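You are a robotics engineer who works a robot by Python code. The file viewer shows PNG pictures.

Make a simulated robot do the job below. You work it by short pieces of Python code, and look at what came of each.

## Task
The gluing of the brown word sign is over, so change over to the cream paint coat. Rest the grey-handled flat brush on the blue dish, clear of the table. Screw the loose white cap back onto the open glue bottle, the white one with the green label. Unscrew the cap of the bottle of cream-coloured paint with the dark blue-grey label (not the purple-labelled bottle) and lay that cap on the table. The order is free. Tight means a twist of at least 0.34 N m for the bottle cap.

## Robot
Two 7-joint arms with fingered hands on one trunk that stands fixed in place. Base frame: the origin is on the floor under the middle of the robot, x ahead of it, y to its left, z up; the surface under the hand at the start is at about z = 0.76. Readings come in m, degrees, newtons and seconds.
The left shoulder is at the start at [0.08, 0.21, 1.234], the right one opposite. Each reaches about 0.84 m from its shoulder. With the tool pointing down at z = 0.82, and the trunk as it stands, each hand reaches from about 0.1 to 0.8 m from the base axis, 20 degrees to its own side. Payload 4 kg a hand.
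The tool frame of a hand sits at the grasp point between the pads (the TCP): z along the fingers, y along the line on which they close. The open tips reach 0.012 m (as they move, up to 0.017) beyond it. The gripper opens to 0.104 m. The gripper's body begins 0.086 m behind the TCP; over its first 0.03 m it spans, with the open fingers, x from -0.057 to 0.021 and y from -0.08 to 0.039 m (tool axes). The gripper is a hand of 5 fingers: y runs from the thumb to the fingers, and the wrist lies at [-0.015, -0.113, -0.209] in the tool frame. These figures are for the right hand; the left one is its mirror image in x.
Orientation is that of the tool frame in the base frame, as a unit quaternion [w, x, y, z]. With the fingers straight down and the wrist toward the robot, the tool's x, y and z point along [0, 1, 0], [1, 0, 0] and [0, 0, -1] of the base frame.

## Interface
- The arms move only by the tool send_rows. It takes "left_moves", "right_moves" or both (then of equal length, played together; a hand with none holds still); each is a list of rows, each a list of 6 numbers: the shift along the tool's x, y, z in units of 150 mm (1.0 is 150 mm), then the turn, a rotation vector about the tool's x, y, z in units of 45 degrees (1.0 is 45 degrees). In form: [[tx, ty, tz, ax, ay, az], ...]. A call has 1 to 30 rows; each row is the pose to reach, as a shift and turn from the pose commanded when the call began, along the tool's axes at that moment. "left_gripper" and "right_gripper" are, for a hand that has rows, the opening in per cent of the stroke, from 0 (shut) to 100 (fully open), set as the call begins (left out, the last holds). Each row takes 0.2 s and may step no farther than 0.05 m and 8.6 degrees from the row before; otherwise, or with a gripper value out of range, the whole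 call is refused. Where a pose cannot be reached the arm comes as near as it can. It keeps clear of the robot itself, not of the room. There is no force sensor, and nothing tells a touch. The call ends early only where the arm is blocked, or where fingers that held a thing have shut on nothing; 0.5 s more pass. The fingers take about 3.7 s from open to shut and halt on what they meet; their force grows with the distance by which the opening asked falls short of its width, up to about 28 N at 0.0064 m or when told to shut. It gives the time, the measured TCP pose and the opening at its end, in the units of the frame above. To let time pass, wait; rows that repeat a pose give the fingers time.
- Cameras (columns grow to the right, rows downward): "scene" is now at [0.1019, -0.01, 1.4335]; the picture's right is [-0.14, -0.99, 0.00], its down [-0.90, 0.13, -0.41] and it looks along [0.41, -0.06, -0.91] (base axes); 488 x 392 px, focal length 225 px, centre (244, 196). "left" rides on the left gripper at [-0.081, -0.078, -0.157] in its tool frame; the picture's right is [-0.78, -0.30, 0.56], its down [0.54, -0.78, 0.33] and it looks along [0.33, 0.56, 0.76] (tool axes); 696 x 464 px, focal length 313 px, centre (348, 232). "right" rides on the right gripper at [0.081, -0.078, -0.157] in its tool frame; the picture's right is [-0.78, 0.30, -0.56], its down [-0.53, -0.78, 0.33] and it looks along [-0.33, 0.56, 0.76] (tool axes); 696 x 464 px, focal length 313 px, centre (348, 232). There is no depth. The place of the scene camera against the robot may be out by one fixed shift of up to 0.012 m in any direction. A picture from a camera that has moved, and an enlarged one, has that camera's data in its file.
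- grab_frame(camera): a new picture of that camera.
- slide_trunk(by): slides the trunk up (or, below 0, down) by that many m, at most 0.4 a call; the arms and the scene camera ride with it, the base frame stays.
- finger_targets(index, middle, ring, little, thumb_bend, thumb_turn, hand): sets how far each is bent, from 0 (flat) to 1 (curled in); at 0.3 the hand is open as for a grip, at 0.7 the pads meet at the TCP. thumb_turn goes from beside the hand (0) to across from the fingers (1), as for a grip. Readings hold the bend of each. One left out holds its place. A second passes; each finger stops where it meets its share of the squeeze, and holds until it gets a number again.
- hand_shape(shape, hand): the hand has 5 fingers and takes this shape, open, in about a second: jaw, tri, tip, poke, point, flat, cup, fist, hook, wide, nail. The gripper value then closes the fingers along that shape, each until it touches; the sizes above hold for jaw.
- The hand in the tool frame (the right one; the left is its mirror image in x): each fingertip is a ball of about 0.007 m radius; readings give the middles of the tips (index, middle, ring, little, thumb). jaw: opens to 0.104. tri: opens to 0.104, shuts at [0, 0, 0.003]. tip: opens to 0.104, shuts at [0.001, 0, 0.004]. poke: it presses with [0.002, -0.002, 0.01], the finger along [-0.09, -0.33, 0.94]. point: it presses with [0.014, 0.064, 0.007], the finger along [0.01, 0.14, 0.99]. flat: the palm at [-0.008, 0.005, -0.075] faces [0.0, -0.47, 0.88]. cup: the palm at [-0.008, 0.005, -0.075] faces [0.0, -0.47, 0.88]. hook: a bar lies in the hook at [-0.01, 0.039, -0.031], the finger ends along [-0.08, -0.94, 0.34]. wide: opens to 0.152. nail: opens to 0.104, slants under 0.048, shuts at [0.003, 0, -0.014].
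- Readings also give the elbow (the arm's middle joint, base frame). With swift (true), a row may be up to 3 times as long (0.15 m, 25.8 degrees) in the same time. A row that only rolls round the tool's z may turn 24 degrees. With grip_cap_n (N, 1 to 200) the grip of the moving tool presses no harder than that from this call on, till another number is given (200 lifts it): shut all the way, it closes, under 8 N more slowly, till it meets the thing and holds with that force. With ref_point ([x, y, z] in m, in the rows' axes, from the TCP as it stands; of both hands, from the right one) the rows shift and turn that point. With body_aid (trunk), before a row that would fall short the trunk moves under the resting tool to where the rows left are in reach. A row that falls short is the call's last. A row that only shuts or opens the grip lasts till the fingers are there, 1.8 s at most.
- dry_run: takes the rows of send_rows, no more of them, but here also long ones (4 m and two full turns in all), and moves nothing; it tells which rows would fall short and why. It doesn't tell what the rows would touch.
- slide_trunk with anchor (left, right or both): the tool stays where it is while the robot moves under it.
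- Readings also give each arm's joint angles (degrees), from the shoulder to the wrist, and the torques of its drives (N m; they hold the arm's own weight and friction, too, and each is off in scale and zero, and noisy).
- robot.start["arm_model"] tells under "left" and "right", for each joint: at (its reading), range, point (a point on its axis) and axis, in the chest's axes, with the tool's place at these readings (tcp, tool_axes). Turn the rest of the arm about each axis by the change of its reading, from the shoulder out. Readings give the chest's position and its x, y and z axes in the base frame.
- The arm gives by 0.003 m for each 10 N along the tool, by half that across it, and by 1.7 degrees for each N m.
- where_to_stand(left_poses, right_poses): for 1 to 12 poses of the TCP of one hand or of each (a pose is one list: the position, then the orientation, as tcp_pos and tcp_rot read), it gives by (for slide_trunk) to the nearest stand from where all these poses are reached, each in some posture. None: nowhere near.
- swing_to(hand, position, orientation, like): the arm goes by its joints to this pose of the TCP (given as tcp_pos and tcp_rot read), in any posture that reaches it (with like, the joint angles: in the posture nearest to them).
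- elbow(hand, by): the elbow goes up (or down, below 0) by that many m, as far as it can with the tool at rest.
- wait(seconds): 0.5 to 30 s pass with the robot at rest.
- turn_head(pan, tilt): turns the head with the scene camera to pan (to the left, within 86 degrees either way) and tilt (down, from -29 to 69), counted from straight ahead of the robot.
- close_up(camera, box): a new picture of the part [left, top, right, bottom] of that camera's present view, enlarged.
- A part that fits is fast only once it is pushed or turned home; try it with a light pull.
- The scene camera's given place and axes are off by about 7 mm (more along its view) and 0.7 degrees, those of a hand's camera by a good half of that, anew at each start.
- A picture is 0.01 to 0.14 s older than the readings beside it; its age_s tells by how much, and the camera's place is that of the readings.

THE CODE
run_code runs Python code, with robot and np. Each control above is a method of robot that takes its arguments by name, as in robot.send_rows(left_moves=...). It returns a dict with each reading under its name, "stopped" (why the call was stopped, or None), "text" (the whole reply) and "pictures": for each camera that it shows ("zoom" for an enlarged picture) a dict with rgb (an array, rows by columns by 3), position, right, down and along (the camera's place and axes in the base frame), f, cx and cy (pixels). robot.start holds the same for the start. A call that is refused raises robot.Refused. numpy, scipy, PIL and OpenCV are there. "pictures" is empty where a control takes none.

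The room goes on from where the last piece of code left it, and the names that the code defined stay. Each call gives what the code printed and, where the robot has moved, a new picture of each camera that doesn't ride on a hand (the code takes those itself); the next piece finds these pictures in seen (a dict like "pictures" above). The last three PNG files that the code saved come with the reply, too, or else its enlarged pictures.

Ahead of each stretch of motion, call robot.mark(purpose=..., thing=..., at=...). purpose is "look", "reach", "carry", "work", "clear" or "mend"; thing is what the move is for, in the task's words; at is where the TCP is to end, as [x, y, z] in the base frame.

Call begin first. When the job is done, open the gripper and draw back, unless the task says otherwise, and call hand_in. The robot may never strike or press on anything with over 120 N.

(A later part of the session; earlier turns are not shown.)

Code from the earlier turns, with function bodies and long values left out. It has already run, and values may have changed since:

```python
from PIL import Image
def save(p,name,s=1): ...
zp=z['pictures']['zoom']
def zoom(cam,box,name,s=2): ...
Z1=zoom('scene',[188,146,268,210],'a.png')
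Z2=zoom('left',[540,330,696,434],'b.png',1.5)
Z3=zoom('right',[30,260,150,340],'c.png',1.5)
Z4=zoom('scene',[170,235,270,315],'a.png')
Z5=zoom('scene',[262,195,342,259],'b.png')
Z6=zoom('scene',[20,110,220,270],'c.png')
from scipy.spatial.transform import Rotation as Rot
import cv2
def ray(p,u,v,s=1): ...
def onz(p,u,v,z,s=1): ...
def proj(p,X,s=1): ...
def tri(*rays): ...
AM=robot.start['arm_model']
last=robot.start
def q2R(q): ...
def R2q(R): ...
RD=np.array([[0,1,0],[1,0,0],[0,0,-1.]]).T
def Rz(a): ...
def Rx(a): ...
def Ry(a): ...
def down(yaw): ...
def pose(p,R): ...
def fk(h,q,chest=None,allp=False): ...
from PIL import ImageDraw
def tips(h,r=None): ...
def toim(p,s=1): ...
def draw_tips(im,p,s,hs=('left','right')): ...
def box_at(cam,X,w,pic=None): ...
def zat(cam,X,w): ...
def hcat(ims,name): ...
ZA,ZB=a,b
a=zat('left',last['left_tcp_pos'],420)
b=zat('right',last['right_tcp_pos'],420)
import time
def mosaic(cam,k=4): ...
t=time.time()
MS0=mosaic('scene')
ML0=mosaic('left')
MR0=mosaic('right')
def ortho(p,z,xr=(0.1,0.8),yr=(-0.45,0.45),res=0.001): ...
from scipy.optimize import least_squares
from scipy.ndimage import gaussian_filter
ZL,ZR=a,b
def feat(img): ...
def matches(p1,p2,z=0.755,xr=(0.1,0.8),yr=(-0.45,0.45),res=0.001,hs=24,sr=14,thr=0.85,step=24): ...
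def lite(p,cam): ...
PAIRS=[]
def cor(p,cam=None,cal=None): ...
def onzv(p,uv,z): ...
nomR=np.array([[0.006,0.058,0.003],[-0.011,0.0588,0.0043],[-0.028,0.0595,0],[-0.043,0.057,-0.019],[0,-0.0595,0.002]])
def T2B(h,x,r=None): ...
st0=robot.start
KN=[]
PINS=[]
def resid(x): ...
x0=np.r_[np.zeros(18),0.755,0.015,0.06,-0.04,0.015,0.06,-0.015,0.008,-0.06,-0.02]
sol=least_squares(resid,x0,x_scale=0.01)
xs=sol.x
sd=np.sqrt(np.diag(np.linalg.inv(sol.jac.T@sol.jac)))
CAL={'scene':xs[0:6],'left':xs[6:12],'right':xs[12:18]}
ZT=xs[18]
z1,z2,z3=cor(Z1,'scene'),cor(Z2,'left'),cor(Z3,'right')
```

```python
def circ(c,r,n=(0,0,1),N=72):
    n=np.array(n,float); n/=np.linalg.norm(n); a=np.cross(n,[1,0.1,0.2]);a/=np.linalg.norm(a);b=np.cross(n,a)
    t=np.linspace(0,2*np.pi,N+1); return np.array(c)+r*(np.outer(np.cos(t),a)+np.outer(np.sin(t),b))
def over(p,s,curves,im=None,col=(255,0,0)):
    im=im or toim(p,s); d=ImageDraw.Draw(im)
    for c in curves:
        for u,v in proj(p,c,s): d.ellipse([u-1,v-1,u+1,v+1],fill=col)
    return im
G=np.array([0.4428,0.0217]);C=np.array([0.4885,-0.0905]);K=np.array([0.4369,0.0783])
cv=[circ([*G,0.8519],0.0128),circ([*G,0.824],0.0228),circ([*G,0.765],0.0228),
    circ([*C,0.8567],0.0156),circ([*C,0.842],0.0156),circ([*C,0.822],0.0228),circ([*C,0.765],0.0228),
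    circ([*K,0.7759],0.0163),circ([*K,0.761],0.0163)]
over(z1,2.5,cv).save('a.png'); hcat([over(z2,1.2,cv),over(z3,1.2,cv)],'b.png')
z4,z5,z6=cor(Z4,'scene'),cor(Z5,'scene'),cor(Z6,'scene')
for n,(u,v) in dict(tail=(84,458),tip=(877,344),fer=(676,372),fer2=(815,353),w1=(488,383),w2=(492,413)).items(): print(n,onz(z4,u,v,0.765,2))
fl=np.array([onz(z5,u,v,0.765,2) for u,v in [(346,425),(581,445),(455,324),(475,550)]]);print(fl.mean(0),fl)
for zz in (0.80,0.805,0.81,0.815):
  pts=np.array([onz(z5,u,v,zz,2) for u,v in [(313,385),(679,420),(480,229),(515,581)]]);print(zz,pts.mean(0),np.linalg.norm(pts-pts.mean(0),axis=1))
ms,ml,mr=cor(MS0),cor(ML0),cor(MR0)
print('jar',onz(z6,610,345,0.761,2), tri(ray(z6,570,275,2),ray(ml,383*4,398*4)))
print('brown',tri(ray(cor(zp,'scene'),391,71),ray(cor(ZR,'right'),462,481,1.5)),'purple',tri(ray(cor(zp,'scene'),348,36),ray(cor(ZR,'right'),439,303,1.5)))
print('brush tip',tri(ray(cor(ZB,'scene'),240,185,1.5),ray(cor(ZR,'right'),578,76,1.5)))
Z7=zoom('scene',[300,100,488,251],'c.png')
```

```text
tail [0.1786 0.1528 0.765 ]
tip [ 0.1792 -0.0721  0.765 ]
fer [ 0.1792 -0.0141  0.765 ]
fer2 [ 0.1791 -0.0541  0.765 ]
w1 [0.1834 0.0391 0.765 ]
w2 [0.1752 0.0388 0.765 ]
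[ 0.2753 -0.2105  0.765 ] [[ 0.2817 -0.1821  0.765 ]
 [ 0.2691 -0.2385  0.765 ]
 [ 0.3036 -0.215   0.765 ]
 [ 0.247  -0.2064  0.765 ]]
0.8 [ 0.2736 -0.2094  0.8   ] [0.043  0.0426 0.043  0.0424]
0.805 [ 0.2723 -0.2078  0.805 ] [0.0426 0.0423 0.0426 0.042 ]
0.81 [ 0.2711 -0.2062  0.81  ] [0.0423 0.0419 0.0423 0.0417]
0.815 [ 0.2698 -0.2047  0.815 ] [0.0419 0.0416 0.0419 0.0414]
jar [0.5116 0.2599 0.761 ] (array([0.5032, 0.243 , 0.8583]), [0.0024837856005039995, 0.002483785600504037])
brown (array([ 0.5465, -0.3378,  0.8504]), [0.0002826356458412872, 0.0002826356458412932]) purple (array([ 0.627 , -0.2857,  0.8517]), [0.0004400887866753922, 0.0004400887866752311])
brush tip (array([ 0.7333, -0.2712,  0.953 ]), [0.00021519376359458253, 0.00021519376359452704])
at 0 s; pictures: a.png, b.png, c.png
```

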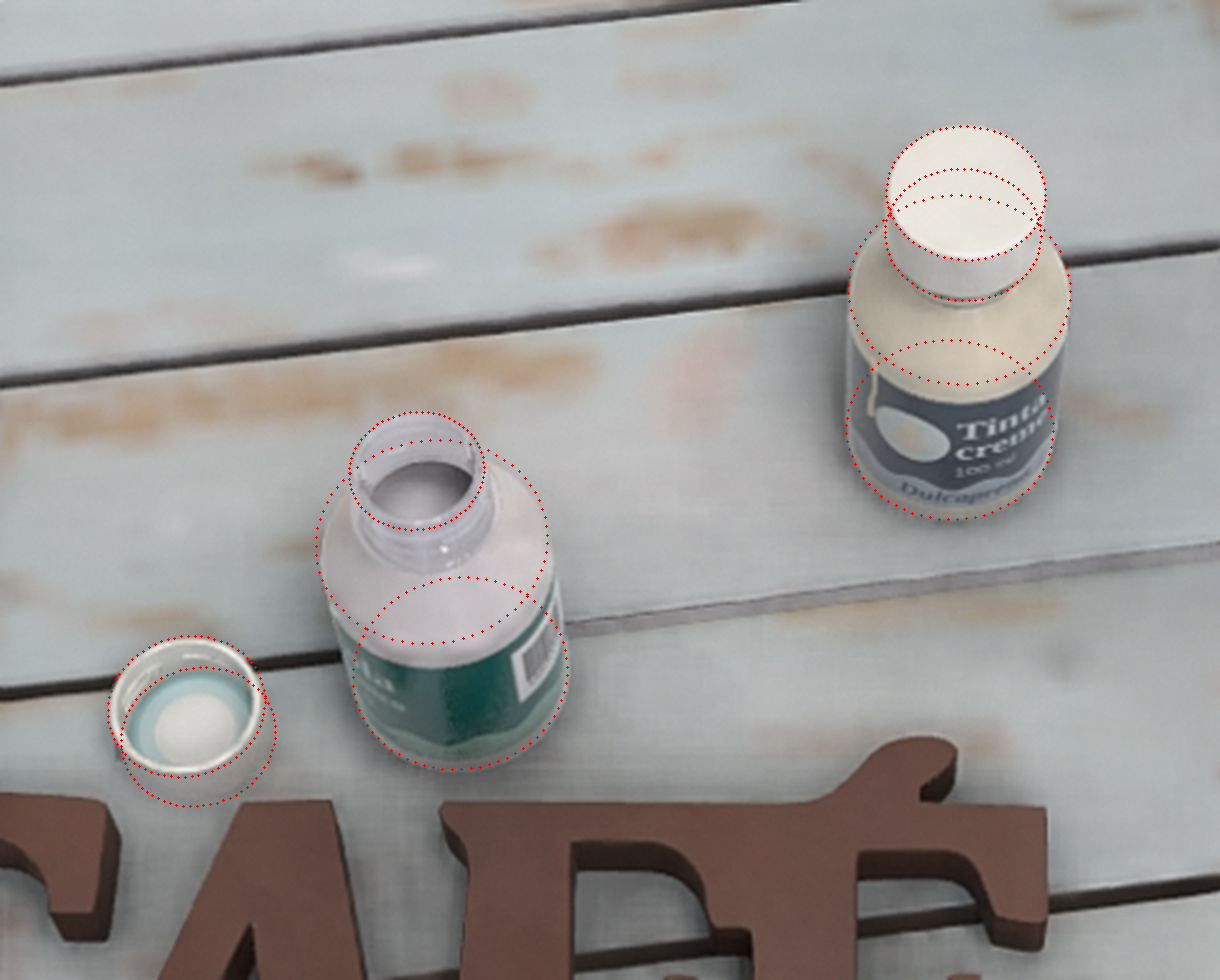

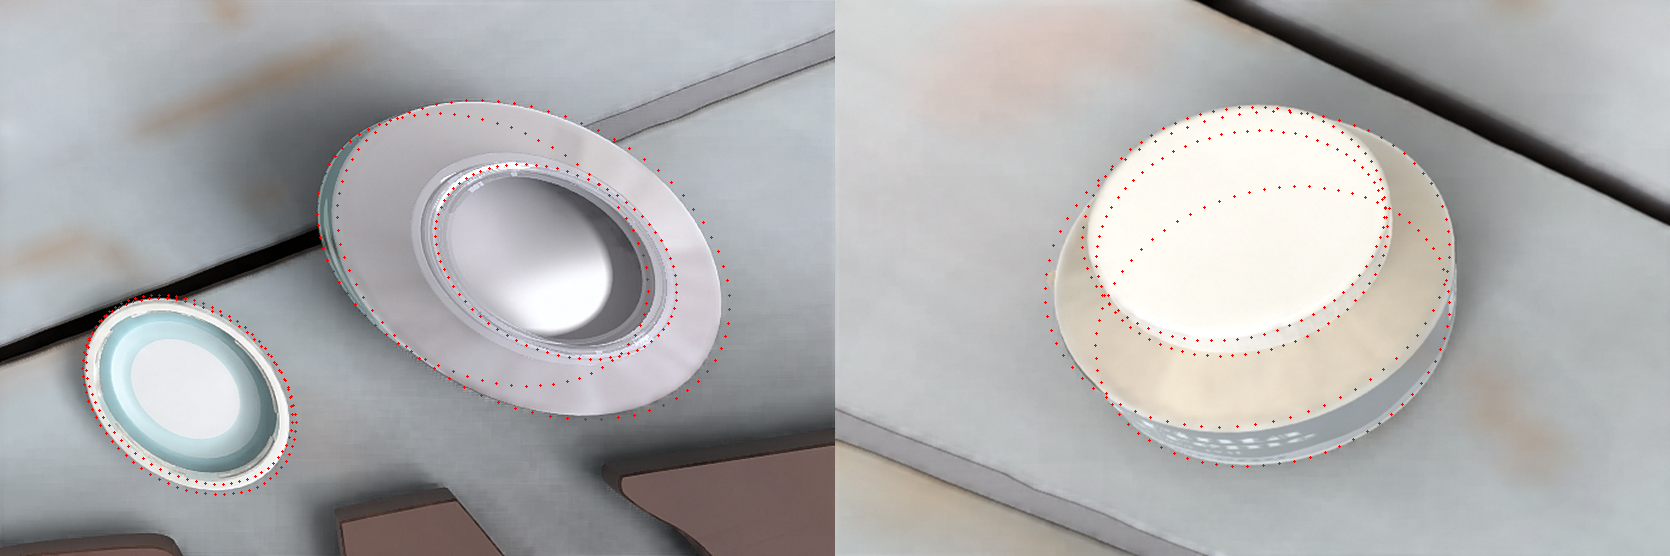

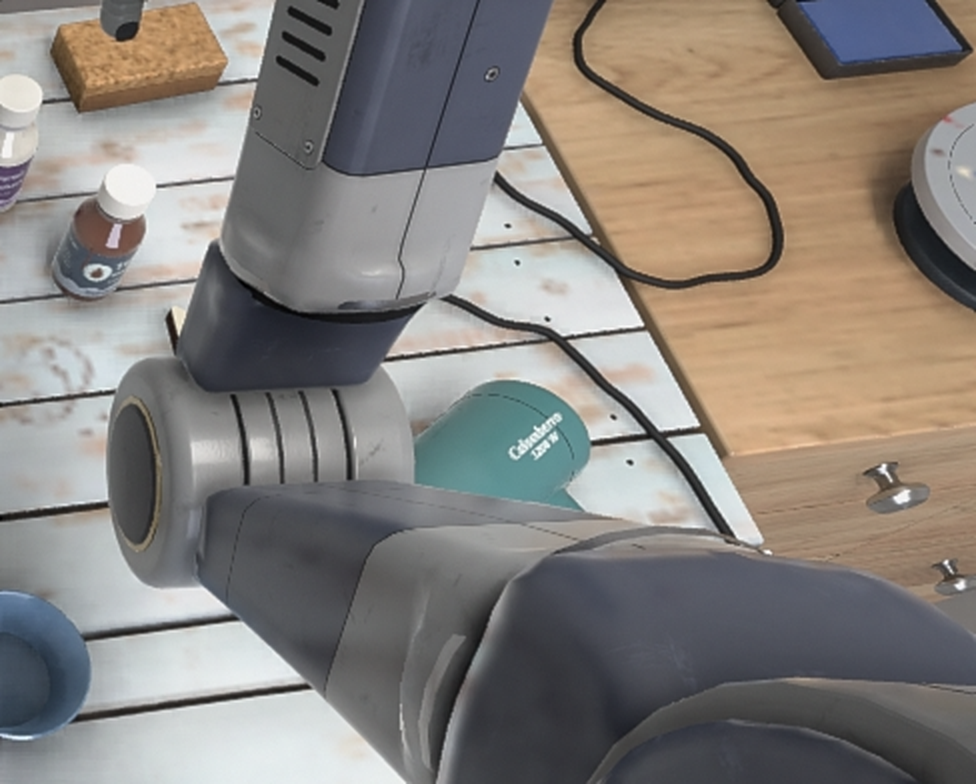

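```python
from scipy.spatial.transform import Slerp
def meas(h,r=None):
    r=r or last; return np.array(r[h+'_tcp_pos']),q2R(r[h+'_tcp_rot'])
cmd={h:meas(h) for h in('left','right')}
LOG=[]
def upd(r):
    global last
    last={**last,**{k:v for k,v in r.items() if k!='pictures'}}; LOG.append(last); return r
def rel(base,P):
    p0,R0=base;p,R=P
    return [float(x) for x in np.r_[R0.T@(np.array(p)-p0)/0.15,np.degrees(Rot.from_matrix(R0.T@R).as_rotvec())/45]]
def ang(A,B): return np.degrees(Rot.from_matrix(A.T@B).magnitude())
def dense(start,wps,blend=0):
    P=[np.array(start[0],float)];Q=[start[1]]
    for p,R in wps:
        p=np.array(p,float);p0,R0=P[-1],Q[-1]
        n=max(1,int(np.ceil(max(np.linalg.norm(p-p0)/0.002,ang(R0,R)/0.5))))
        rv=Rot.from_matrix(R0.T@R).as_rotvec()
        for k in range(1,n+1): P.append(p0+(p-p0)*k/n);Q.append(R0@Rot.from_rotvec(rv*k/n).as_matrix())
    P=np.array(P)
    if blend:
        P2=P.copy()
        for i in range(len(P)):
            w=min(blend,i,len(P)-1-i);P2[i]=P[i-w:i+w+1].mean(0)
        P=P2
    return P,Q
def plan(start,wps,v=0.04,w=7.5,n=None,blend=8):
    P,Q=dense(start,wps,blend)
    c=np.r_[0,np.cumsum([max(np.linalg.norm(P[i+1]-P[i])/v,ang(Q[i],Q[i+1])/w,1e-9) for i in range(len(P)-1)])]
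    def prof(n):
        s=np.ones(n)
        if n>=4: s[0]=.5;s[-1]=.35;s[-2]=.75
        return s
    if n is None:
        n=1
        while prof(n).sum()<c[-1]-1e-6:n+=1
    s=np.cumsum(prof(n));s=s/s[-1]*c[-1]; out=[]
    for x in s:
        f=np.interp(x,c,np.arange(len(c)));i=min(int(f),len(c)-2);f-=i
        out.append((P[i]*(1-f)+P[i+1]*f,Q[i]@Rot.from_rotvec(Rot.from_matrix(Q[i].T@Q[i+1]).as_rotvec()*f).as_matrix()))
    return out
def show(hs=('left','right')):
    for h in hs:
        p,R=meas(h)
        print(h,'t',last['time'],'pos',p,'err mm',(p-cmd[h][0])*1000,'rot err',np.degrees(Rot.from_matrix(R@cmd[h][1].T).as_rotvec()).round(2),'w',last[h+'_width'],'bend',last[h+'_bend'])
        print('   q',last[h+'_joint angles'],'tau',last[h+'_joint torques'],'elbow',last[h+'_elbow'],'chest',last['chest position'][2])
def play(paths,quiet=False,**kw):
    N=len(next(iter(paths.values())))
    for s in range(0,N,30):
        a={h+'_moves':[rel(cmd[h],P) for P in pa[s:s+30]] for h,pa in paths.items()}
        r=upd(robot.send_rows(**a,**(kw if s==0 else {})))
        for h,pa in paths.items(): cmd[h]=pa[s:s+30][-1]
        if r['stopped'] or 'short' in r['text']:
            print('STOPPED',r['stopped'],r['text'][:400]);break
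    if not quiet: show(paths.keys())
    return r
def go(L=None,R=None,v=0.04,w=7.5,blend=8,**kw):
    W={h:x for h,x in(('left',L),('right',R)) if x is not None}
    n=max(len(plan(cmd[h],x,v,w,blend=blend)) for h,x in W.items())
    return play({h:plan(cmd[h],x,v,w,n,blend) for h,x in W.items()},**kw)
def dry(L=None,R=None):
    a={h+'_moves':[rel(cmd[h],P) for P in x] for h,x in(('left',L),('right',R)) if x is not None}
    try: return robot.dry_run(**a)['text']
    except robot.Refused as e: return 'REFUSED '+str(e)
B=np.array([0.1792,0.028]);D=np.array([0.2753,-0.2105])
for yaw,yd in((0,0),(179,150)):
    print(yaw,dry(R=[([0.33,-0.1,0.97],down(yaw/2)),([*B,0.83],down(yaw)),([*B,0.765],down(yaw)),([*B,0.85],down(yaw)),([*D,0.85],down(yd)),([*D,0.8],down(yd))]))
print(dry(L=[([0.33,0.1,0.97],down(0)),([*B,0.83],down(0)),([*B,0.765],down(0)),([*B,0.85],down(0)),([*D,0.85],down(-20)),([*D,0.8],down(-20))]))
def ik(h,p,R,q0,wq=0.002):
    rg=np.array(AM[h]['range']);mid=rg.mean(1);half=(rg[:,1]-rg[:,0])/2
    def f(q):
        P,RR=fk(h,q); return np.r_[(P-p)*10,Rot.from_matrix(RR@R.T).as_rotvec()*2,wq*5*((q-mid)/half)**3,wq*(q-q0)/30]
    s=least_squares(f,np.clip(q0,rg[:,0]+.1,rg[:,1]-.1),bounds=(rg[:,0],rg[:,1]),x_scale=30); return s.x,np.linalg.norm(s.fun[:6])
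for yaw in(0,179):
    q=np.array(last['right_joint angles'])
    for P in plan(cmd['right'],[([*B,0.77],down(yaw))],0.1,25): q,e=ik('right',*P,q)
    print(yaw,q.round(),e,fk('right',q,allp=True)[2][3])
```

```text
0 every row is in reach
right fingertips at the last pose, as now bent (base frame): [[0.333, -0.205, 0.797], [0.334, -0.222, 0.796], [0.334, -0.239, 0.8], [0.332, -0.254, 0.819], [0.216, -0.211, 0.798]]
179 every row is in reach
right fingertips at the last pose, as now bent (base frame): [[0.221, -0.187, 0.797], [0.229, -0.172, 0.796], [0.238, -0.157, 0.8], [0.247, -0.145, 0.819], [0.326, -0.24, 0.798]]
every row is in reach
left fingertips at the last pose, as now bent (base frame): [[0.327, -0.235, 0.798], [0.334, -0.22, 0.797], [0.341, -0.204, 0.801], [0.343, -0.189, 0.82], [0.219, -0.19, 0.799]]
0 [  15.   23. -128.  104.  -16. -104.  111.] 6.39771752252586e-05 [ 0.1983 -0.2564  0.9623]
179 [   6.   49. -104.   85.   86.  -79.  -98.] 1.1426928391128126e-05 [ 0.3034 -0.2534  1.0391]
at 0 s; pictures: scene
```

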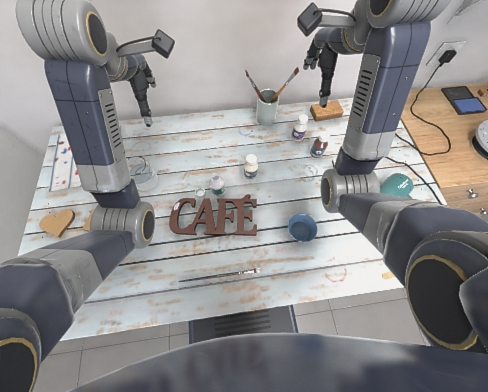

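```python
robot.mark(purpose='reach',thing='grey-handled flat brush',at=[0.179,0.028,0.775])
upd(robot.hand_shape(shape='nail',hand='right'))
print(last['right_fingertips'],last['right_bend'])
r=go(R=[([0.2,0.01,0.87],RD),([*B,0.805],RD)],right_gripper=19)
print(r['text'])
def shot(cam,X,w):
    z=zat(cam,X,w); z['cam']=cam; return cor(z)
a=shot('right',[*B,0.78],400); draw_tips(over(a,1.5,[np.linspace([0.1786,0.1528,0.765],[0.1792,-0.0721,0.765],46)]),a,1.5).save('a.png')
b=shot('scene',[*B,0.78],160); draw_tips(toim(b,2),b,2).save('b.png')
```

```text
[[0.0014, 0.0585, 0.0033], [-0.0084, -0.0028, -0.0429], [-0.0248, -0.0083, -0.0496], [-0.037, -0.0089, -0.0555], [0.0001, -0.0594, 0.0014]] [0.31, 0.9, 0.92, 0.92, 0.3, 0.97]
right t 4.5 pos [0.1773 0.0277 0.803 ] err mm [-1.9 -0.3 -2. ] rot err [-0.08 -0.08 -0.08] w 0.0203 bend [0.72, 0.93, 0.95, 0.96, 0.5, 1.0]
   q [-14.5, -26.0, -59.0, 109.3, -56.8, -81.4, 69.9] tau [0.74, -2.44, -0.84, 6.75, -0.77, 0.31, -0.08] elbow [-0.0517, -0.2634, 0.9708] chest 1.2342
time: 4.5
left_tcp_pos: [0.5426, 0.1418, 1.0461]
left_tcp_rot: [-0.001, 0.707, 0.707, -0.001]
left_width: 0.1037
left_shape: jaw
left_bend: [0.3, 0.3, 0.3, 0.3, 0.3, 0.97]
left_fingertips: [[-0.0059, 0.0576, 0.0032], [0.0107, 0.0581, 0.0048], [0.0278, 0.0599, 0.0003], [0.0426, 0.0568, -0.0191], [0.0003, -0.0586, 0.0023]]
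left_joint angles: [-5.1, 43.6, -4.7, 100.6, -2.6, -107.6, 7.9]
left_joint torques: [0.23, 13.93, -0.3, 4.87, -0.16, 0.85, 0.08]
left_elbow: [0.2728, 0.1934, 1.0028]
right_tcp_pos: [0.1773, 0.0277, 0.803]
right_tcp_rot: [0.001, 0.708, 0.707, 0.0]
right_width: 0.0203
right_shape: nail
right_bend: [0.72, 0.93, 0.95, 0.96, 0.5, 1.0]
right_fingertips: [[0.0029, 0.017, -0.0138], [-0.0093, -0.0041, -0.0476], [-0.0247, -0.0068, -0.0546], [-0.0357, -0.008, -0.0622], [0.0022, -0.017, -0.0149]]
right_joint angles: [-14.5, -26.0, -59.0, 109.3, -56.8, -81.4, 69.9]
right_joint torques: [0.74, -2.44, -0.84, 6.75, -0.77, 0.31, -0.08]
right_elbow: [-0.0517, -0.2634, 0.9708]
right joints allow a turn about the tool's z of: [40.0, -160.0]
trunk travel left (down, up): [-0.609, 0.231]
chest position: [0.0021, 0.0015, 1.2342]
chest axes: [[1.0, 0.0, -0.0015], [0.0, 1.0, -0.0002], [0.0015, 0.0002, 1.0]]
head pan, tilt: [-8.1, 65.5]
at 4 s; pictures: scene, a.png, b.png
```

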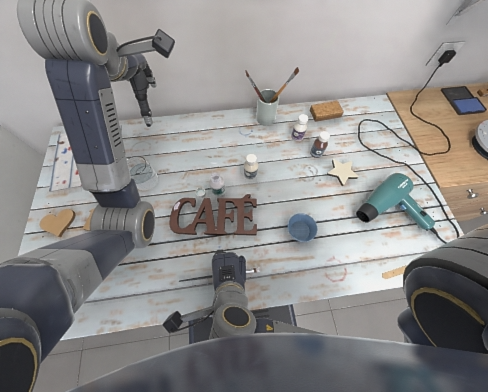

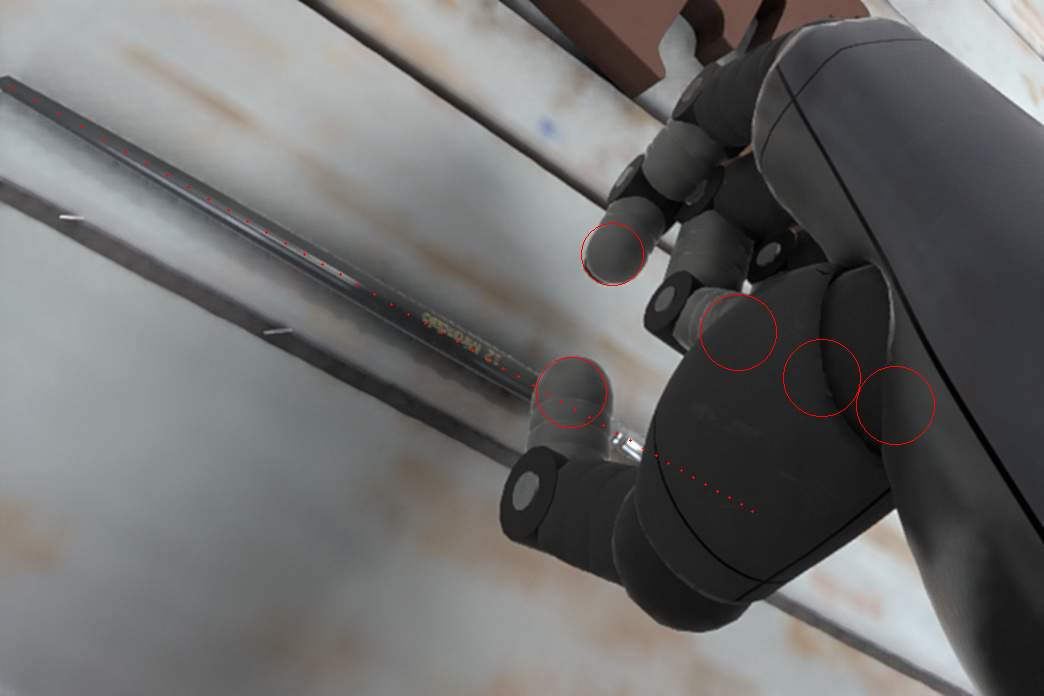

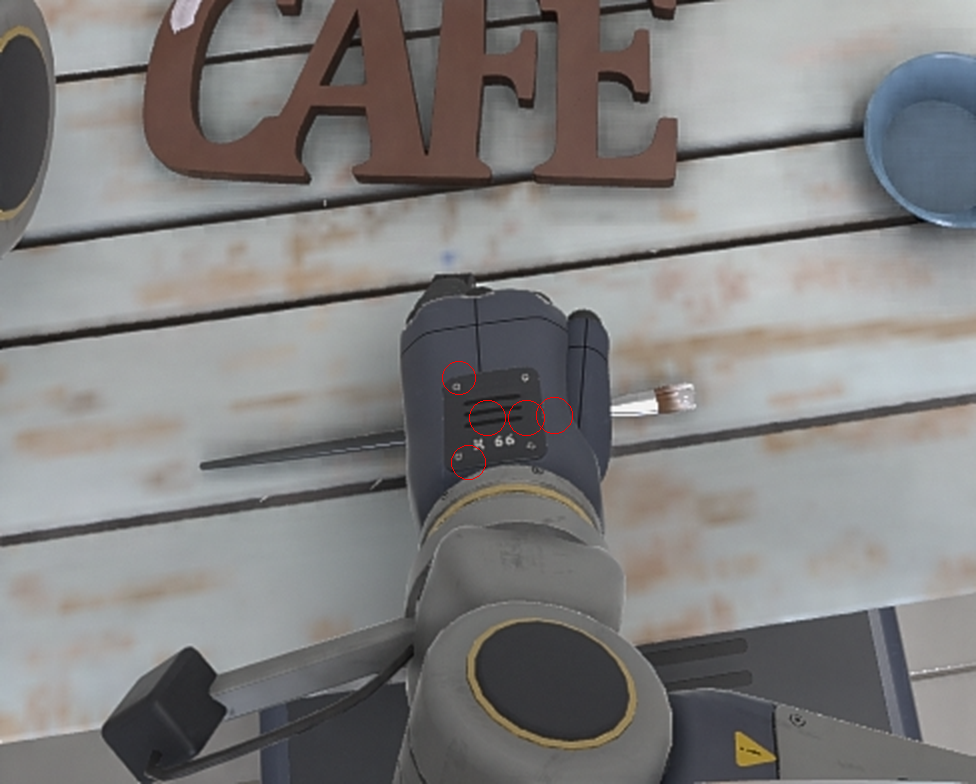

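```python
MR1=mosaic('right',2); MS1=mosaic('scene',4)
m=matches(MS0,MR1,z=0.761,xr=(0.05,0.6),yr=(-0.35,0.35));print(len(m))
PAIRS.append((lite(MS0,'scene'),lite(MR1,'right'),m))
def solve():
    global CAL,ZT,xs
    sol=least_squares(resid,xs,x_scale=0.01); xs=sol.x
    sd=np.sqrt(np.diag(np.linalg.inv(sol.jac.T@sol.jac)))
    print(xs[:18].reshape(3,6),xs[18],sd[18],np.sqrt(np.mean(sol.fun[19:-50]**2)))
    CAL={'scene':xs[0:6],'left':xs[6:12],'right':xs[12:18]};ZT=xs[18]
solve()
z4=cor(Z4,'scene')
for n,(u,v) in dict(tail=(84,458),tip=(877,344),fer=(676,372)).items(): print(n,onz(z4,u,v,ZT+0.004,2))
Image.fromarray(ortho(cor(MS1),ZT,(0.05,0.8),(-0.7,0.5))).save('a.png'); toim(MR1).save('b.png')
```

```text
50
[[-0.0013 -0.0067  0.0145  0.0019  0.0073 -0.0074]
 [ 0.0013 -0.0009  0.0025  0.      0.0051  0.0053]
 [ 0.0013  0.0011  0.005  -0.0009  0.0008 -0.0026]] 0.7595793697862737 0.0006951702796070523 0.12248177801118844
tail [0.1789 0.1548 0.7636]
tip [ 0.1787 -0.0709  0.7636]
fer [ 0.179  -0.0127  0.7636]
at 4 s; pictures: a.png, b.png
```

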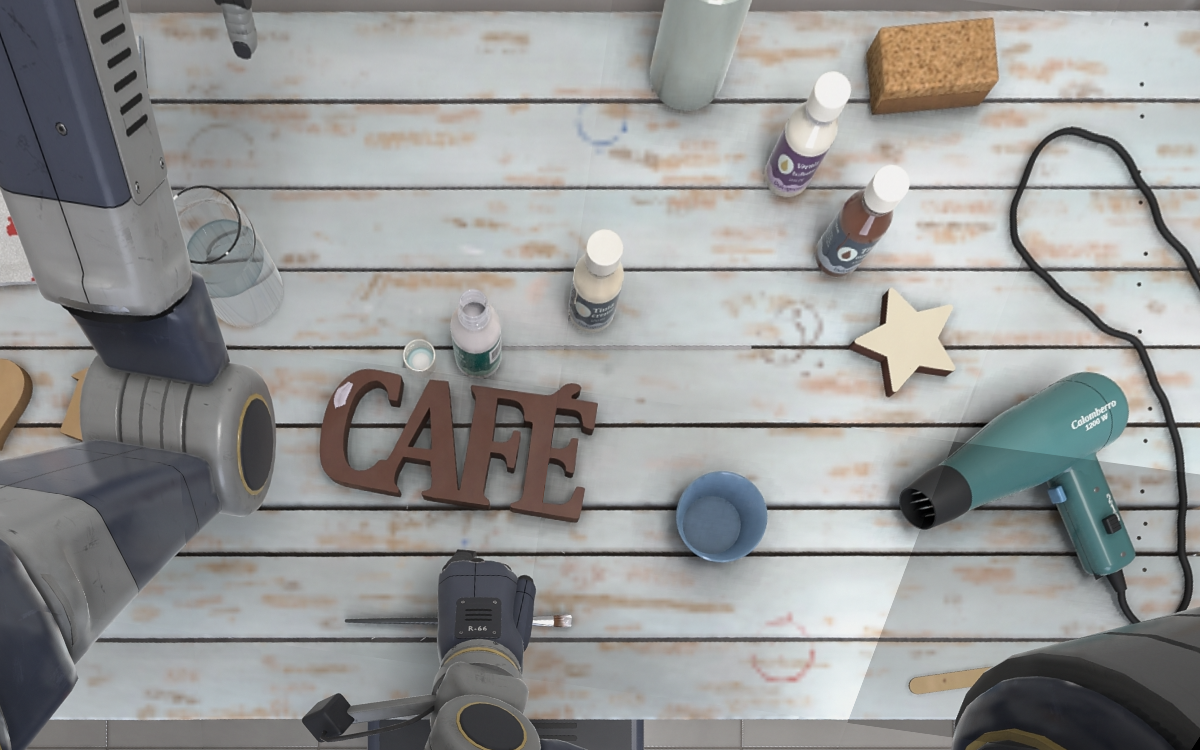

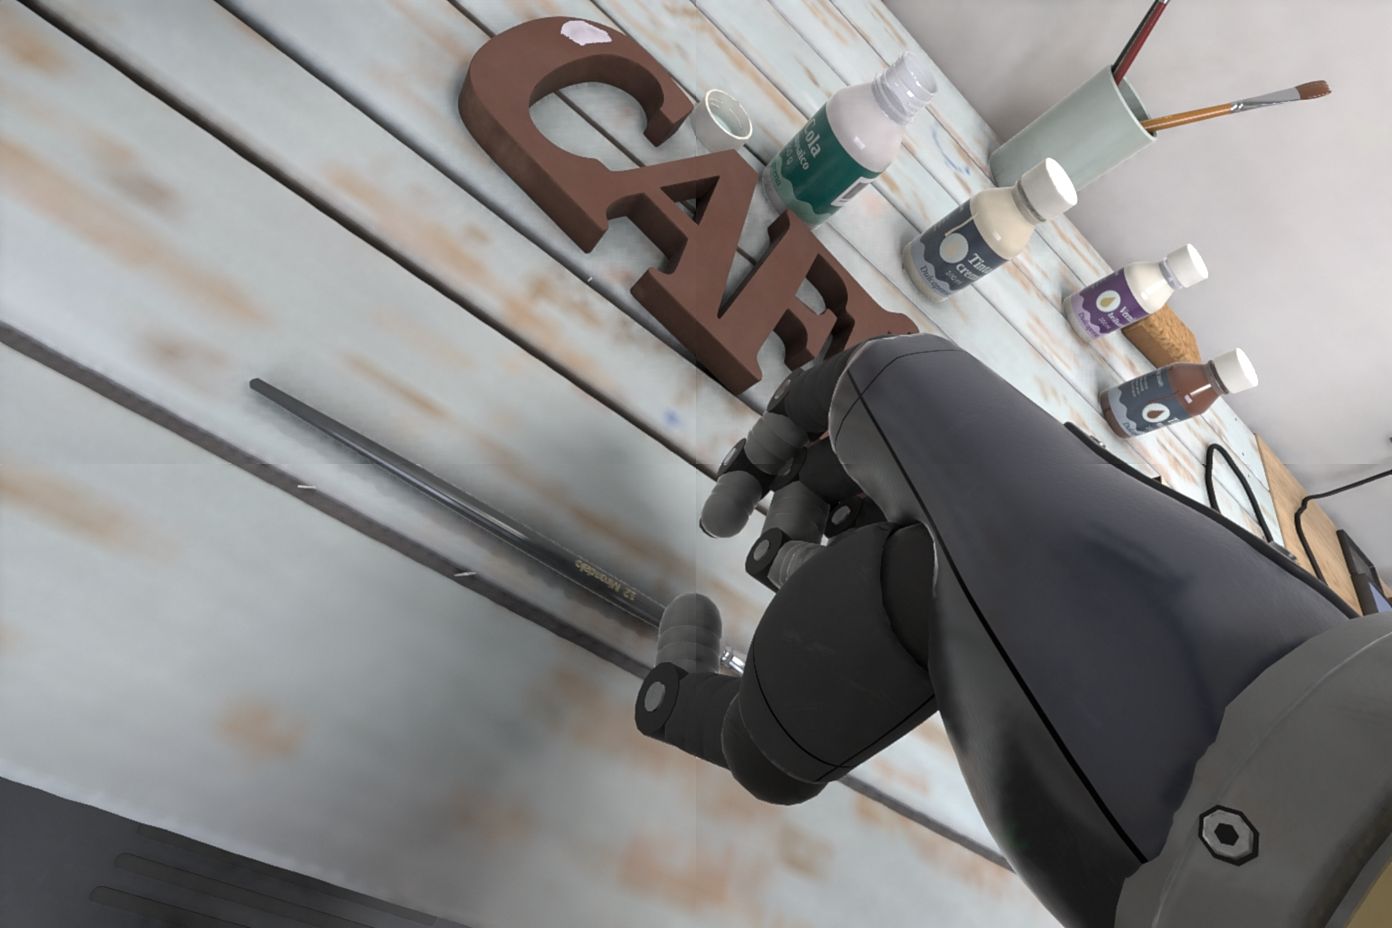

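```python
def sync(h,k=1.0):
    p,R=meas(h); cmd[h]=(cmd[h][0]+(p-cmd[h][0])*k, Rot.from_rotvec(Rot.from_matrix(R@cmd[h][1].T).as_rotvec()*0.5*k).as_matrix()@cmd[h][1])
def hold(h,n=1,**kw): return play({h:[cmd[h]]*n},**kw)
SG1=shot('right',[*G,0.82],150);SC1=shot('right',[*C,0.82],150)
sync('right')
robot.mark(purpose='reach',thing='grey-handled flat brush',at=[0.179,0.022,0.753])
B=np.array([0.179,0.022])
play({'right':[(np.array([*B,z]),RD) for z in (0.787,0.771,0.761,0.756,0.753)]})
print(last['right_fingertips'])
hold('right',2,right_gripper=0,grip_cap_n=5)
print(last['right_fingertips'])
a=shot('right',[*B,0.765],240); toim(a,1.5).save('a.png')
robot.mark(purpose='carry',thing='grey-handled flat brush',at=[0.275,-0.212,0.79])
play({'right':[(np.array([*B,0.753+0.008*k]),RD) for k in range(1,6)]})
a=shot('right',[*B,0.80],500); toim(a,1.5).save('b.png')
hcat([toim(SG1),toim(SC1)],'c.png')
```

```text
right t 6.6 pos [0.1804 0.0202 0.7545] err mm [ 1.4 -1.8  1.5] rot err [-0.08  0.08 -0.08] w 0.0203 bend [0.72, 0.93, 0.95, 0.96, 0.5, 1.0]
   q [-17.0, -27.2, -51.6, 102.1, -56.9, -72.3, 74.7] tau [0.86, -2.1, -1.18, 6.36, -0.88, 0.15, 0.04] elbow [-0.0557, -0.2711, 0.9709] chest 1.2342
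[[0.0029, 0.017, -0.0138], [-0.0093, -0.0041, -0.0476], [-0.0247, -0.0068, -0.0546], [-0.0357, -0.008, -0.0622], [0.0022, -0.017, -0.0149]]
right t 8.5 pos [0.1802 0.0205 0.7542] err mm [ 1.2 -1.5  1.2] rot err [-0.08  0.08 -0.08] w 0.0029 bend [0.76, 0.98, 0.99, 1.0, 0.5, 1.0]
   q [-16.9, -27.2, -51.7, 102.0, -56.9, -72.4, 74.8] tau [0.67, -2.35, -0.9, 6.71, -0.84, 0.24, -0.03] elbow [-0.0557, -0.2711, 0.9709] chest 1.2342
[[0.0042, 0.0068, -0.014], [-0.0087, -0.0044, -0.0538], [-0.0253, -0.0069, -0.0623], [-0.0358, -0.0088, -0.0665], [0.0029, -0.0115, -0.0148]]
right t 9.9 pos [0.1799 0.0211 0.7945] err mm [ 0.9 -0.9  1.5] rot err [ 0.    0.   -0.08] w 0.003 bend [0.76, 1.0, 1.0, 1.0, 0.5, 1.0]
   q [-15.9, -27.2, -55.7, 109.0, -56.9, -78.8, 70.1] tau [0.89, -2.07, -1.15, 6.31, -0.86, 0.18, -0.03] elbow [-0.0551, -0.263, 0.9722] chest 1.2342
at 10 s; pictures: scene, a.png, b.png, c.png
```

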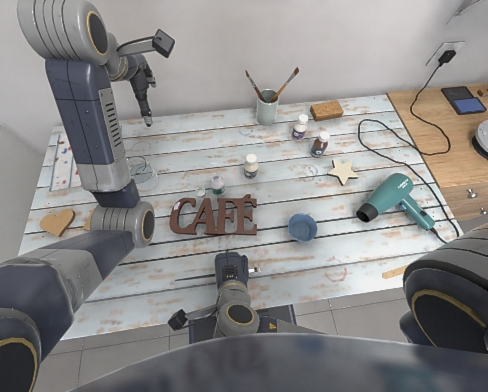

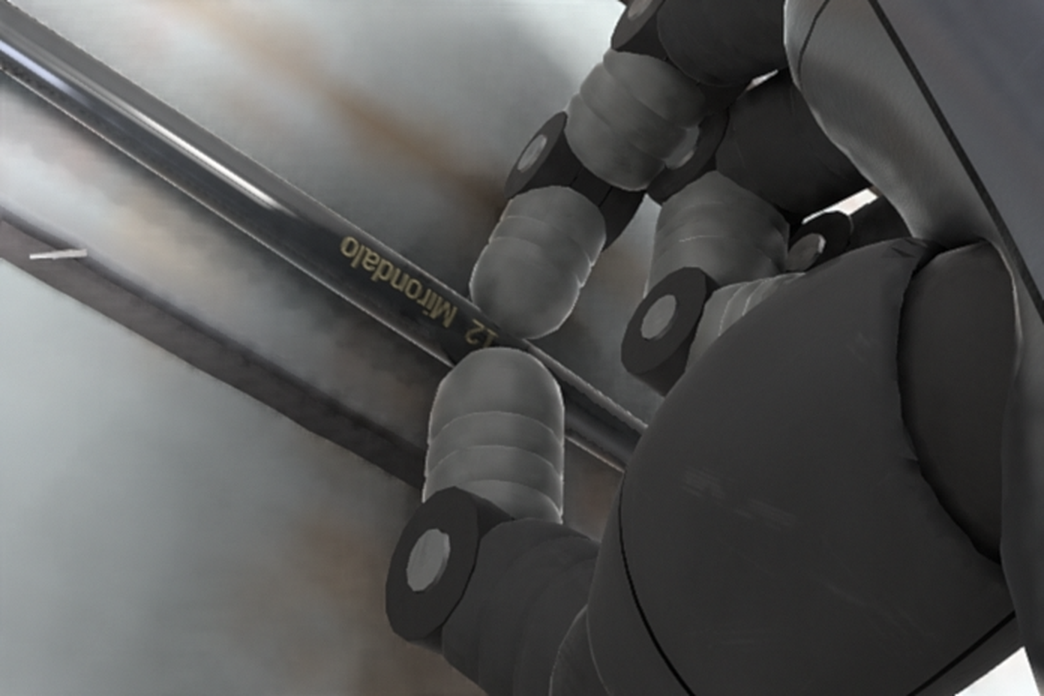

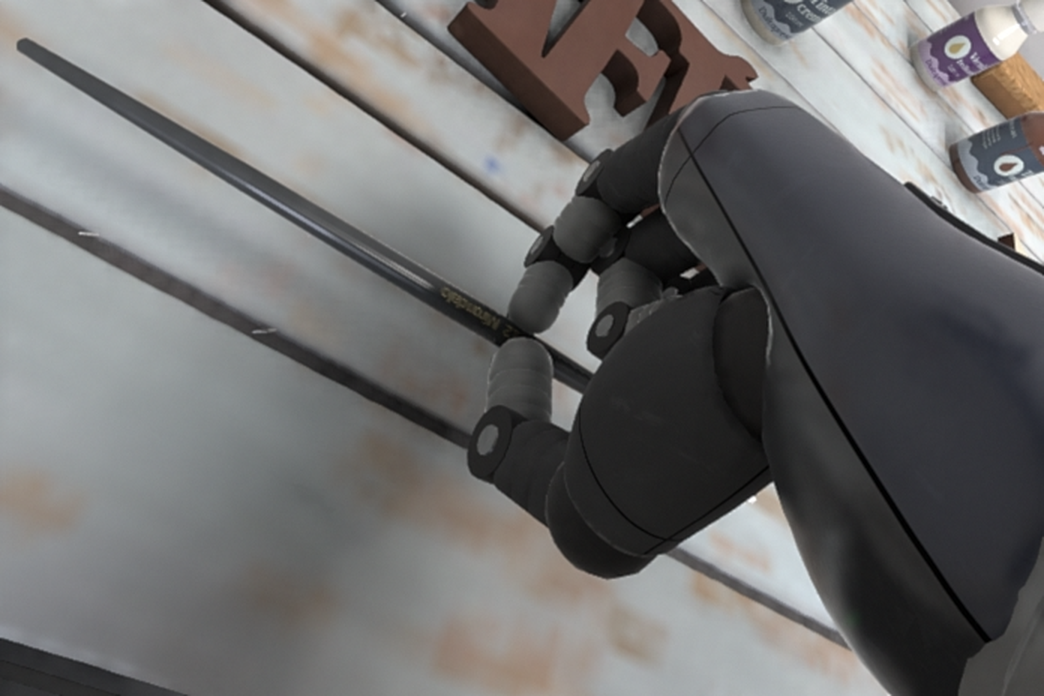

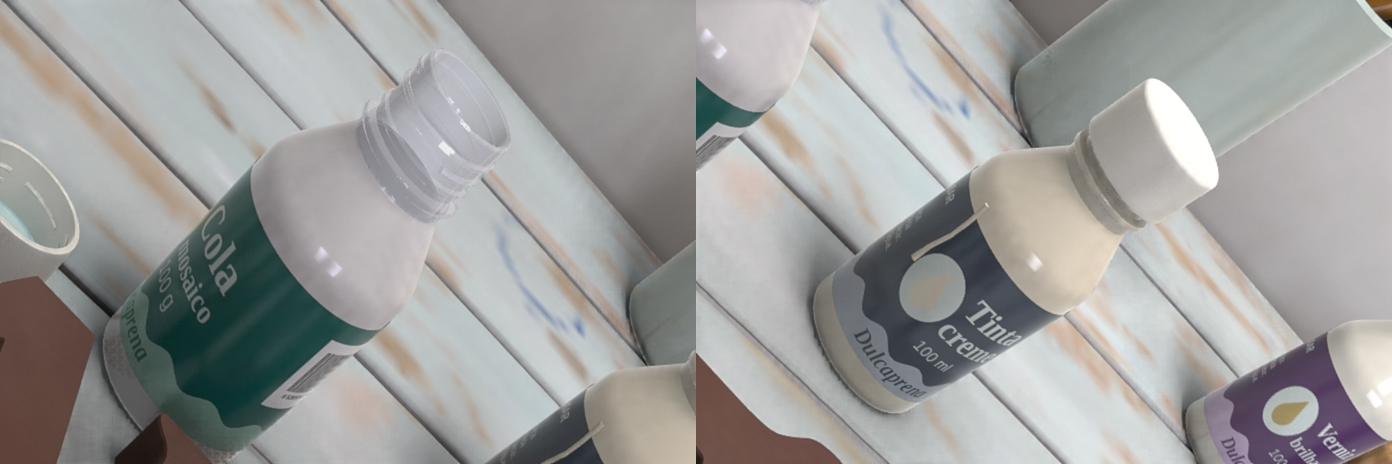

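```python
z5=cor(Z5,'scene'); D=np.array([onz(z5,u,v,0.764,2) for u,v in [(346,425),(581,445),(455,324),(475,550)]]).mean(0)[:2];print(D)
sync('right',0.5)
PD=D+[0.002,-0.003]
go(R=[([0.19,0.0,0.835],RD),([*PD,0.835],RD),([*PD,0.815],RD)],v=0.028)
a=shot('right',[*D,0.80],500); b=shot('scene',[*D,0.80],130); BA,BB=a,b
def dishc(z): 
    pts=np.array([onz(z5,u,v,z,2) for u,v in [(313,385),(679,420),(480,229),(515,581)]]);c=pts.mean(0);return circ(c,np.linalg.norm(pts-c,axis=1).mean())
im=over(a,1.5,[dishc(0.79)]);over(a,1.5,[dishc(0.80)],im,(0,255,0)).save('a.png');toim(b,2).save('b.png')
```

```text
[ 0.2746 -0.21  ]
right t 12.7 pos [ 0.2758 -0.2136  0.8171] err mm [-0.8243 -0.5954  2.1   ] rot err [0. 0. 0.] w 0.003 bend [0.76, 1.0, 1.0, 1.0, 0.5, 1.0]
   q [-34.4, -47.9, 17.4, 128.6, -3.8, -48.2, 28.1] tau [1.43, -4.17, 1.59, 7.66, -0.44, 0.74, 0.05] elbow [-0.1176, -0.3379, 1.0472] chest 1.2342
at 13 s; pictures: scene, a.png, b.png
```

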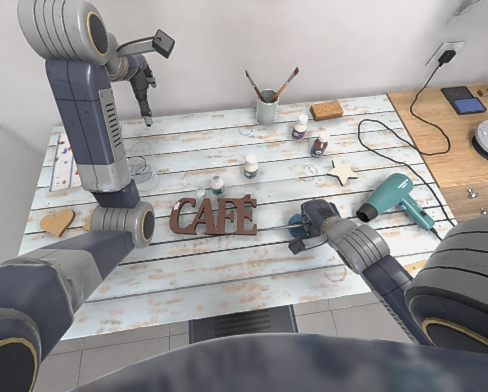

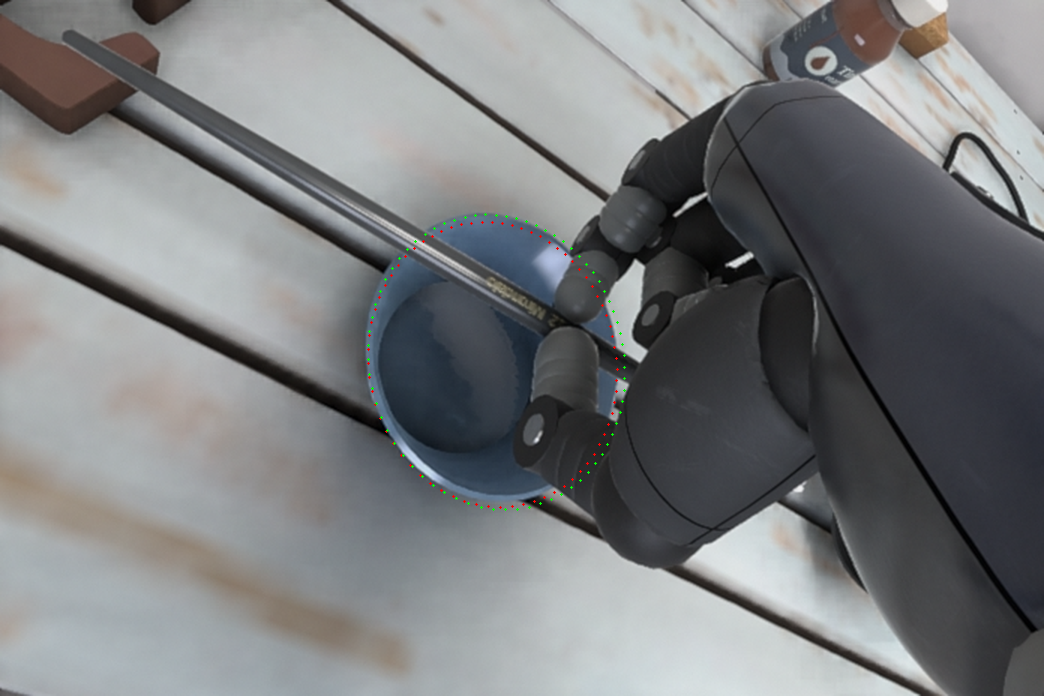

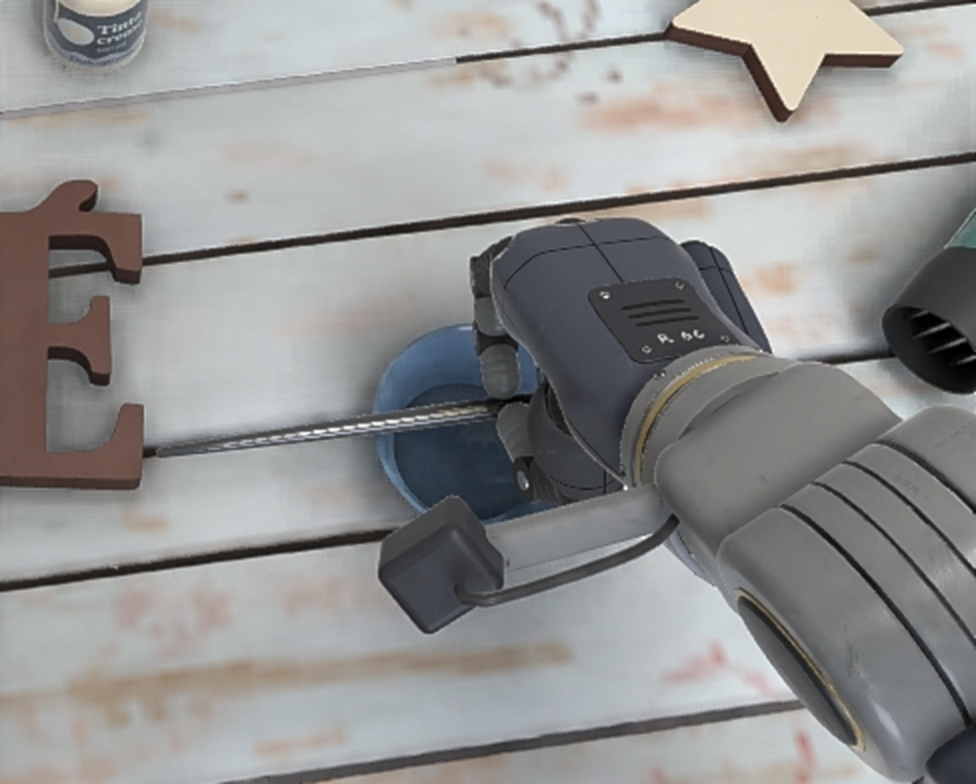

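```python
def fitc(P):
    A=np.c_[2*P[:,:2],np.ones(len(P))];s=np.linalg.lstsq(A,(P[:,:2]**2).sum(1),rcond=None)[0];return s[:2],np.sqrt(s[2]+s[0]**2+s[1]**2)
for z in (0.79,0.795,0.8,0.805):
    print(z,fitc(np.array([onz(BA,u,v,z,1.5) for u,v in [(371,350),(490,213),(619,370),(500,503),(415,470),(385,275)]])),fitc(np.array([onz(z5,u,v,z,2) for u,v in [(313,385),(679,420),(480,229),(515,581)]])))
print('floor',fitc(np.array([onz(BA,u,v,0.764,1.5) for u,v in [(379,355),(445,281),(465,453),(400,420),(398,298),(515,432)]])))
print('tail',tri(ray(BA,94,35,1.5),ray(BB,143,453,2)))
print('text end',tri(ray(BA,488,280,1.5),ray(BB,436,412,2)))
print('sign corner',tri(ray(BA,159,50,1.5),ray(BB,142,406,2)), 'groove',onz(BB,457,60,0.76,2))
```

```text
0.79 (array([ 0.2773, -0.2113]), np.float64(0.044412357750876465)) (array([ 0.2756, -0.2117]), np.float64(0.04347626973462373))
0.795 (array([ 0.2752, -0.2092]), np.float64(0.043173796375197276)) (array([ 0.2743, -0.2101]), np.float64(0.04313287536442932))
0.8 (array([ 0.273 , -0.2071]), np.float64(0.04193523499951505)) (array([ 0.2731, -0.2085]), np.float64(0.04278948099423356))
0.805 (array([ 0.2709, -0.2049]), np.float64(0.04069667362383573)) (array([ 0.2718, -0.2069]), np.float64(0.04244608662403648))
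floor (array([ 0.2762, -0.209 ]), np.float64(0.029677256001862055))
tail (array([ 0.2818, -0.0774,  0.8078]), [0.002947222926722958, 0.0029472229267229403])
text end (array([ 0.2748, -0.1839,  0.8266]), [9.065657899515996e-05, 9.065657899514074e-05])
sign corner (array([ 0.3062, -0.0819,  0.7792]), [0.00025415670509265083, 0.000254156705092693]) groove [ 0.4532 -0.2512  0.76  ]
at 13 s; pictures: none, as the robot has not moved
```

```python
b=shot('scene',[0.275,-0.11,0.82],82); a=shot('right',[0.275,-0.1,0.825],200)
line=[np.linspace([0.274,-0.079,0.826],[0.274,-0.2,0.826],10)]
over(b,2,line).save('a.png');over(a,1.5,line).save('b.png')
print(onz(BA,94,35,0.826,1.5),onz(BB,143,453,0.826,2))
```

```text
[ 0.2753 -0.0848  0.826 ] [ 0.2742 -0.074   0.826 ]
at 13 s; pictures: a.png, b.png
```

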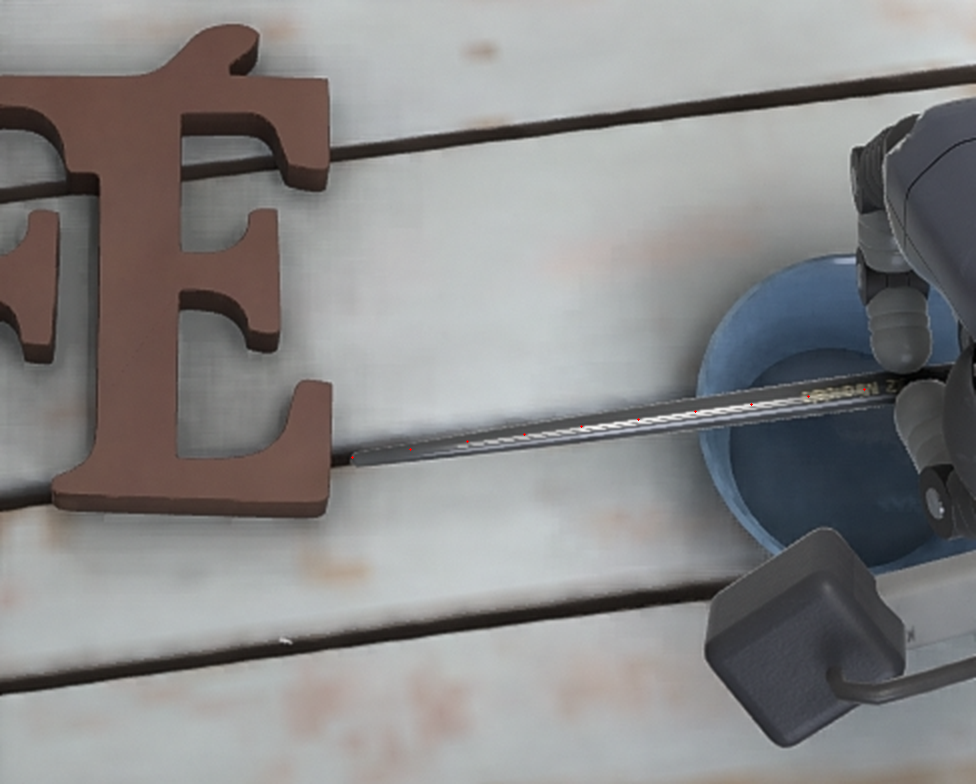

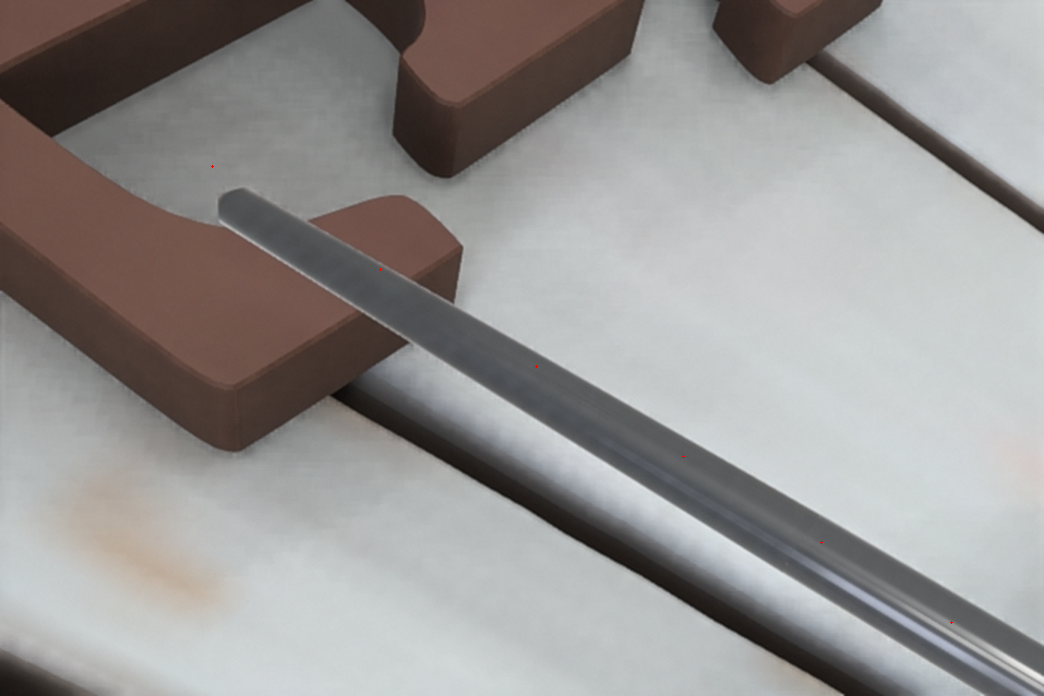

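```python
print('tail',tri(ray(a,226,200,1.5),ray(b,352,460,2)))
sync('right',0.8)
PD=np.array([0.2768,-0.2165])
robot.mark(purpose='carry',thing='grey-handled flat brush',at=[*PD,0.789])
play({'right':[(np.array([*PD,z]),RD) for z in (0.807,0.799,0.794,0.791,0.789)]})
a=shot('right',[*D,0.80],500); toim(a,1.5).save('a.png')
robot.mark(purpose='clear',thing='grey-handled flat brush',at=[*PD,0.84])
hold('right',2,right_gripper=22)
a=shot('right',[*D,0.80],500); toim(a,1.5).save('b.png')
```

```text
tail (array([ 0.2748, -0.0794,  0.8206]), [2.2417579649545653e-05, 2.241757964950938e-05])
right t 14.0 pos [ 0.278  -0.2158  0.7903] err mm [1.2 0.7 1.3] rot err [0. 0. 0.] w 0.0035 bend [0.76, 1.0, 1.0, 1.0, 0.5, 1.0]
   q [-33.9, -46.7, 16.9, 123.2, -4.6, -43.8, 28.3] tau [1.11, -4.64, 1.81, 6.05, -0.33, 0.64, 0.02] elbow [-0.1132, -0.334, 1.0415] chest 1.2343
right t 15.7 pos [ 0.2785 -0.2167  0.7895] err mm [ 1.7 -0.2  0.5] rot err [ 0.    0.   -0.08] w 0.0229 bend [0.72, 0.93, 0.95, 0.97, 0.5, 1.0]
   q [-33.8, -46.7, 16.8, 123.0, -4.7, -43.7, 28.3] tau [0.64, -4.38, 1.85, 7.46, -0.35, 0.76, 0.01] elbow [-0.1132, -0.334, 1.0415] chest 1.2342
at 16 s; pictures: scene, a.png, b.png
```

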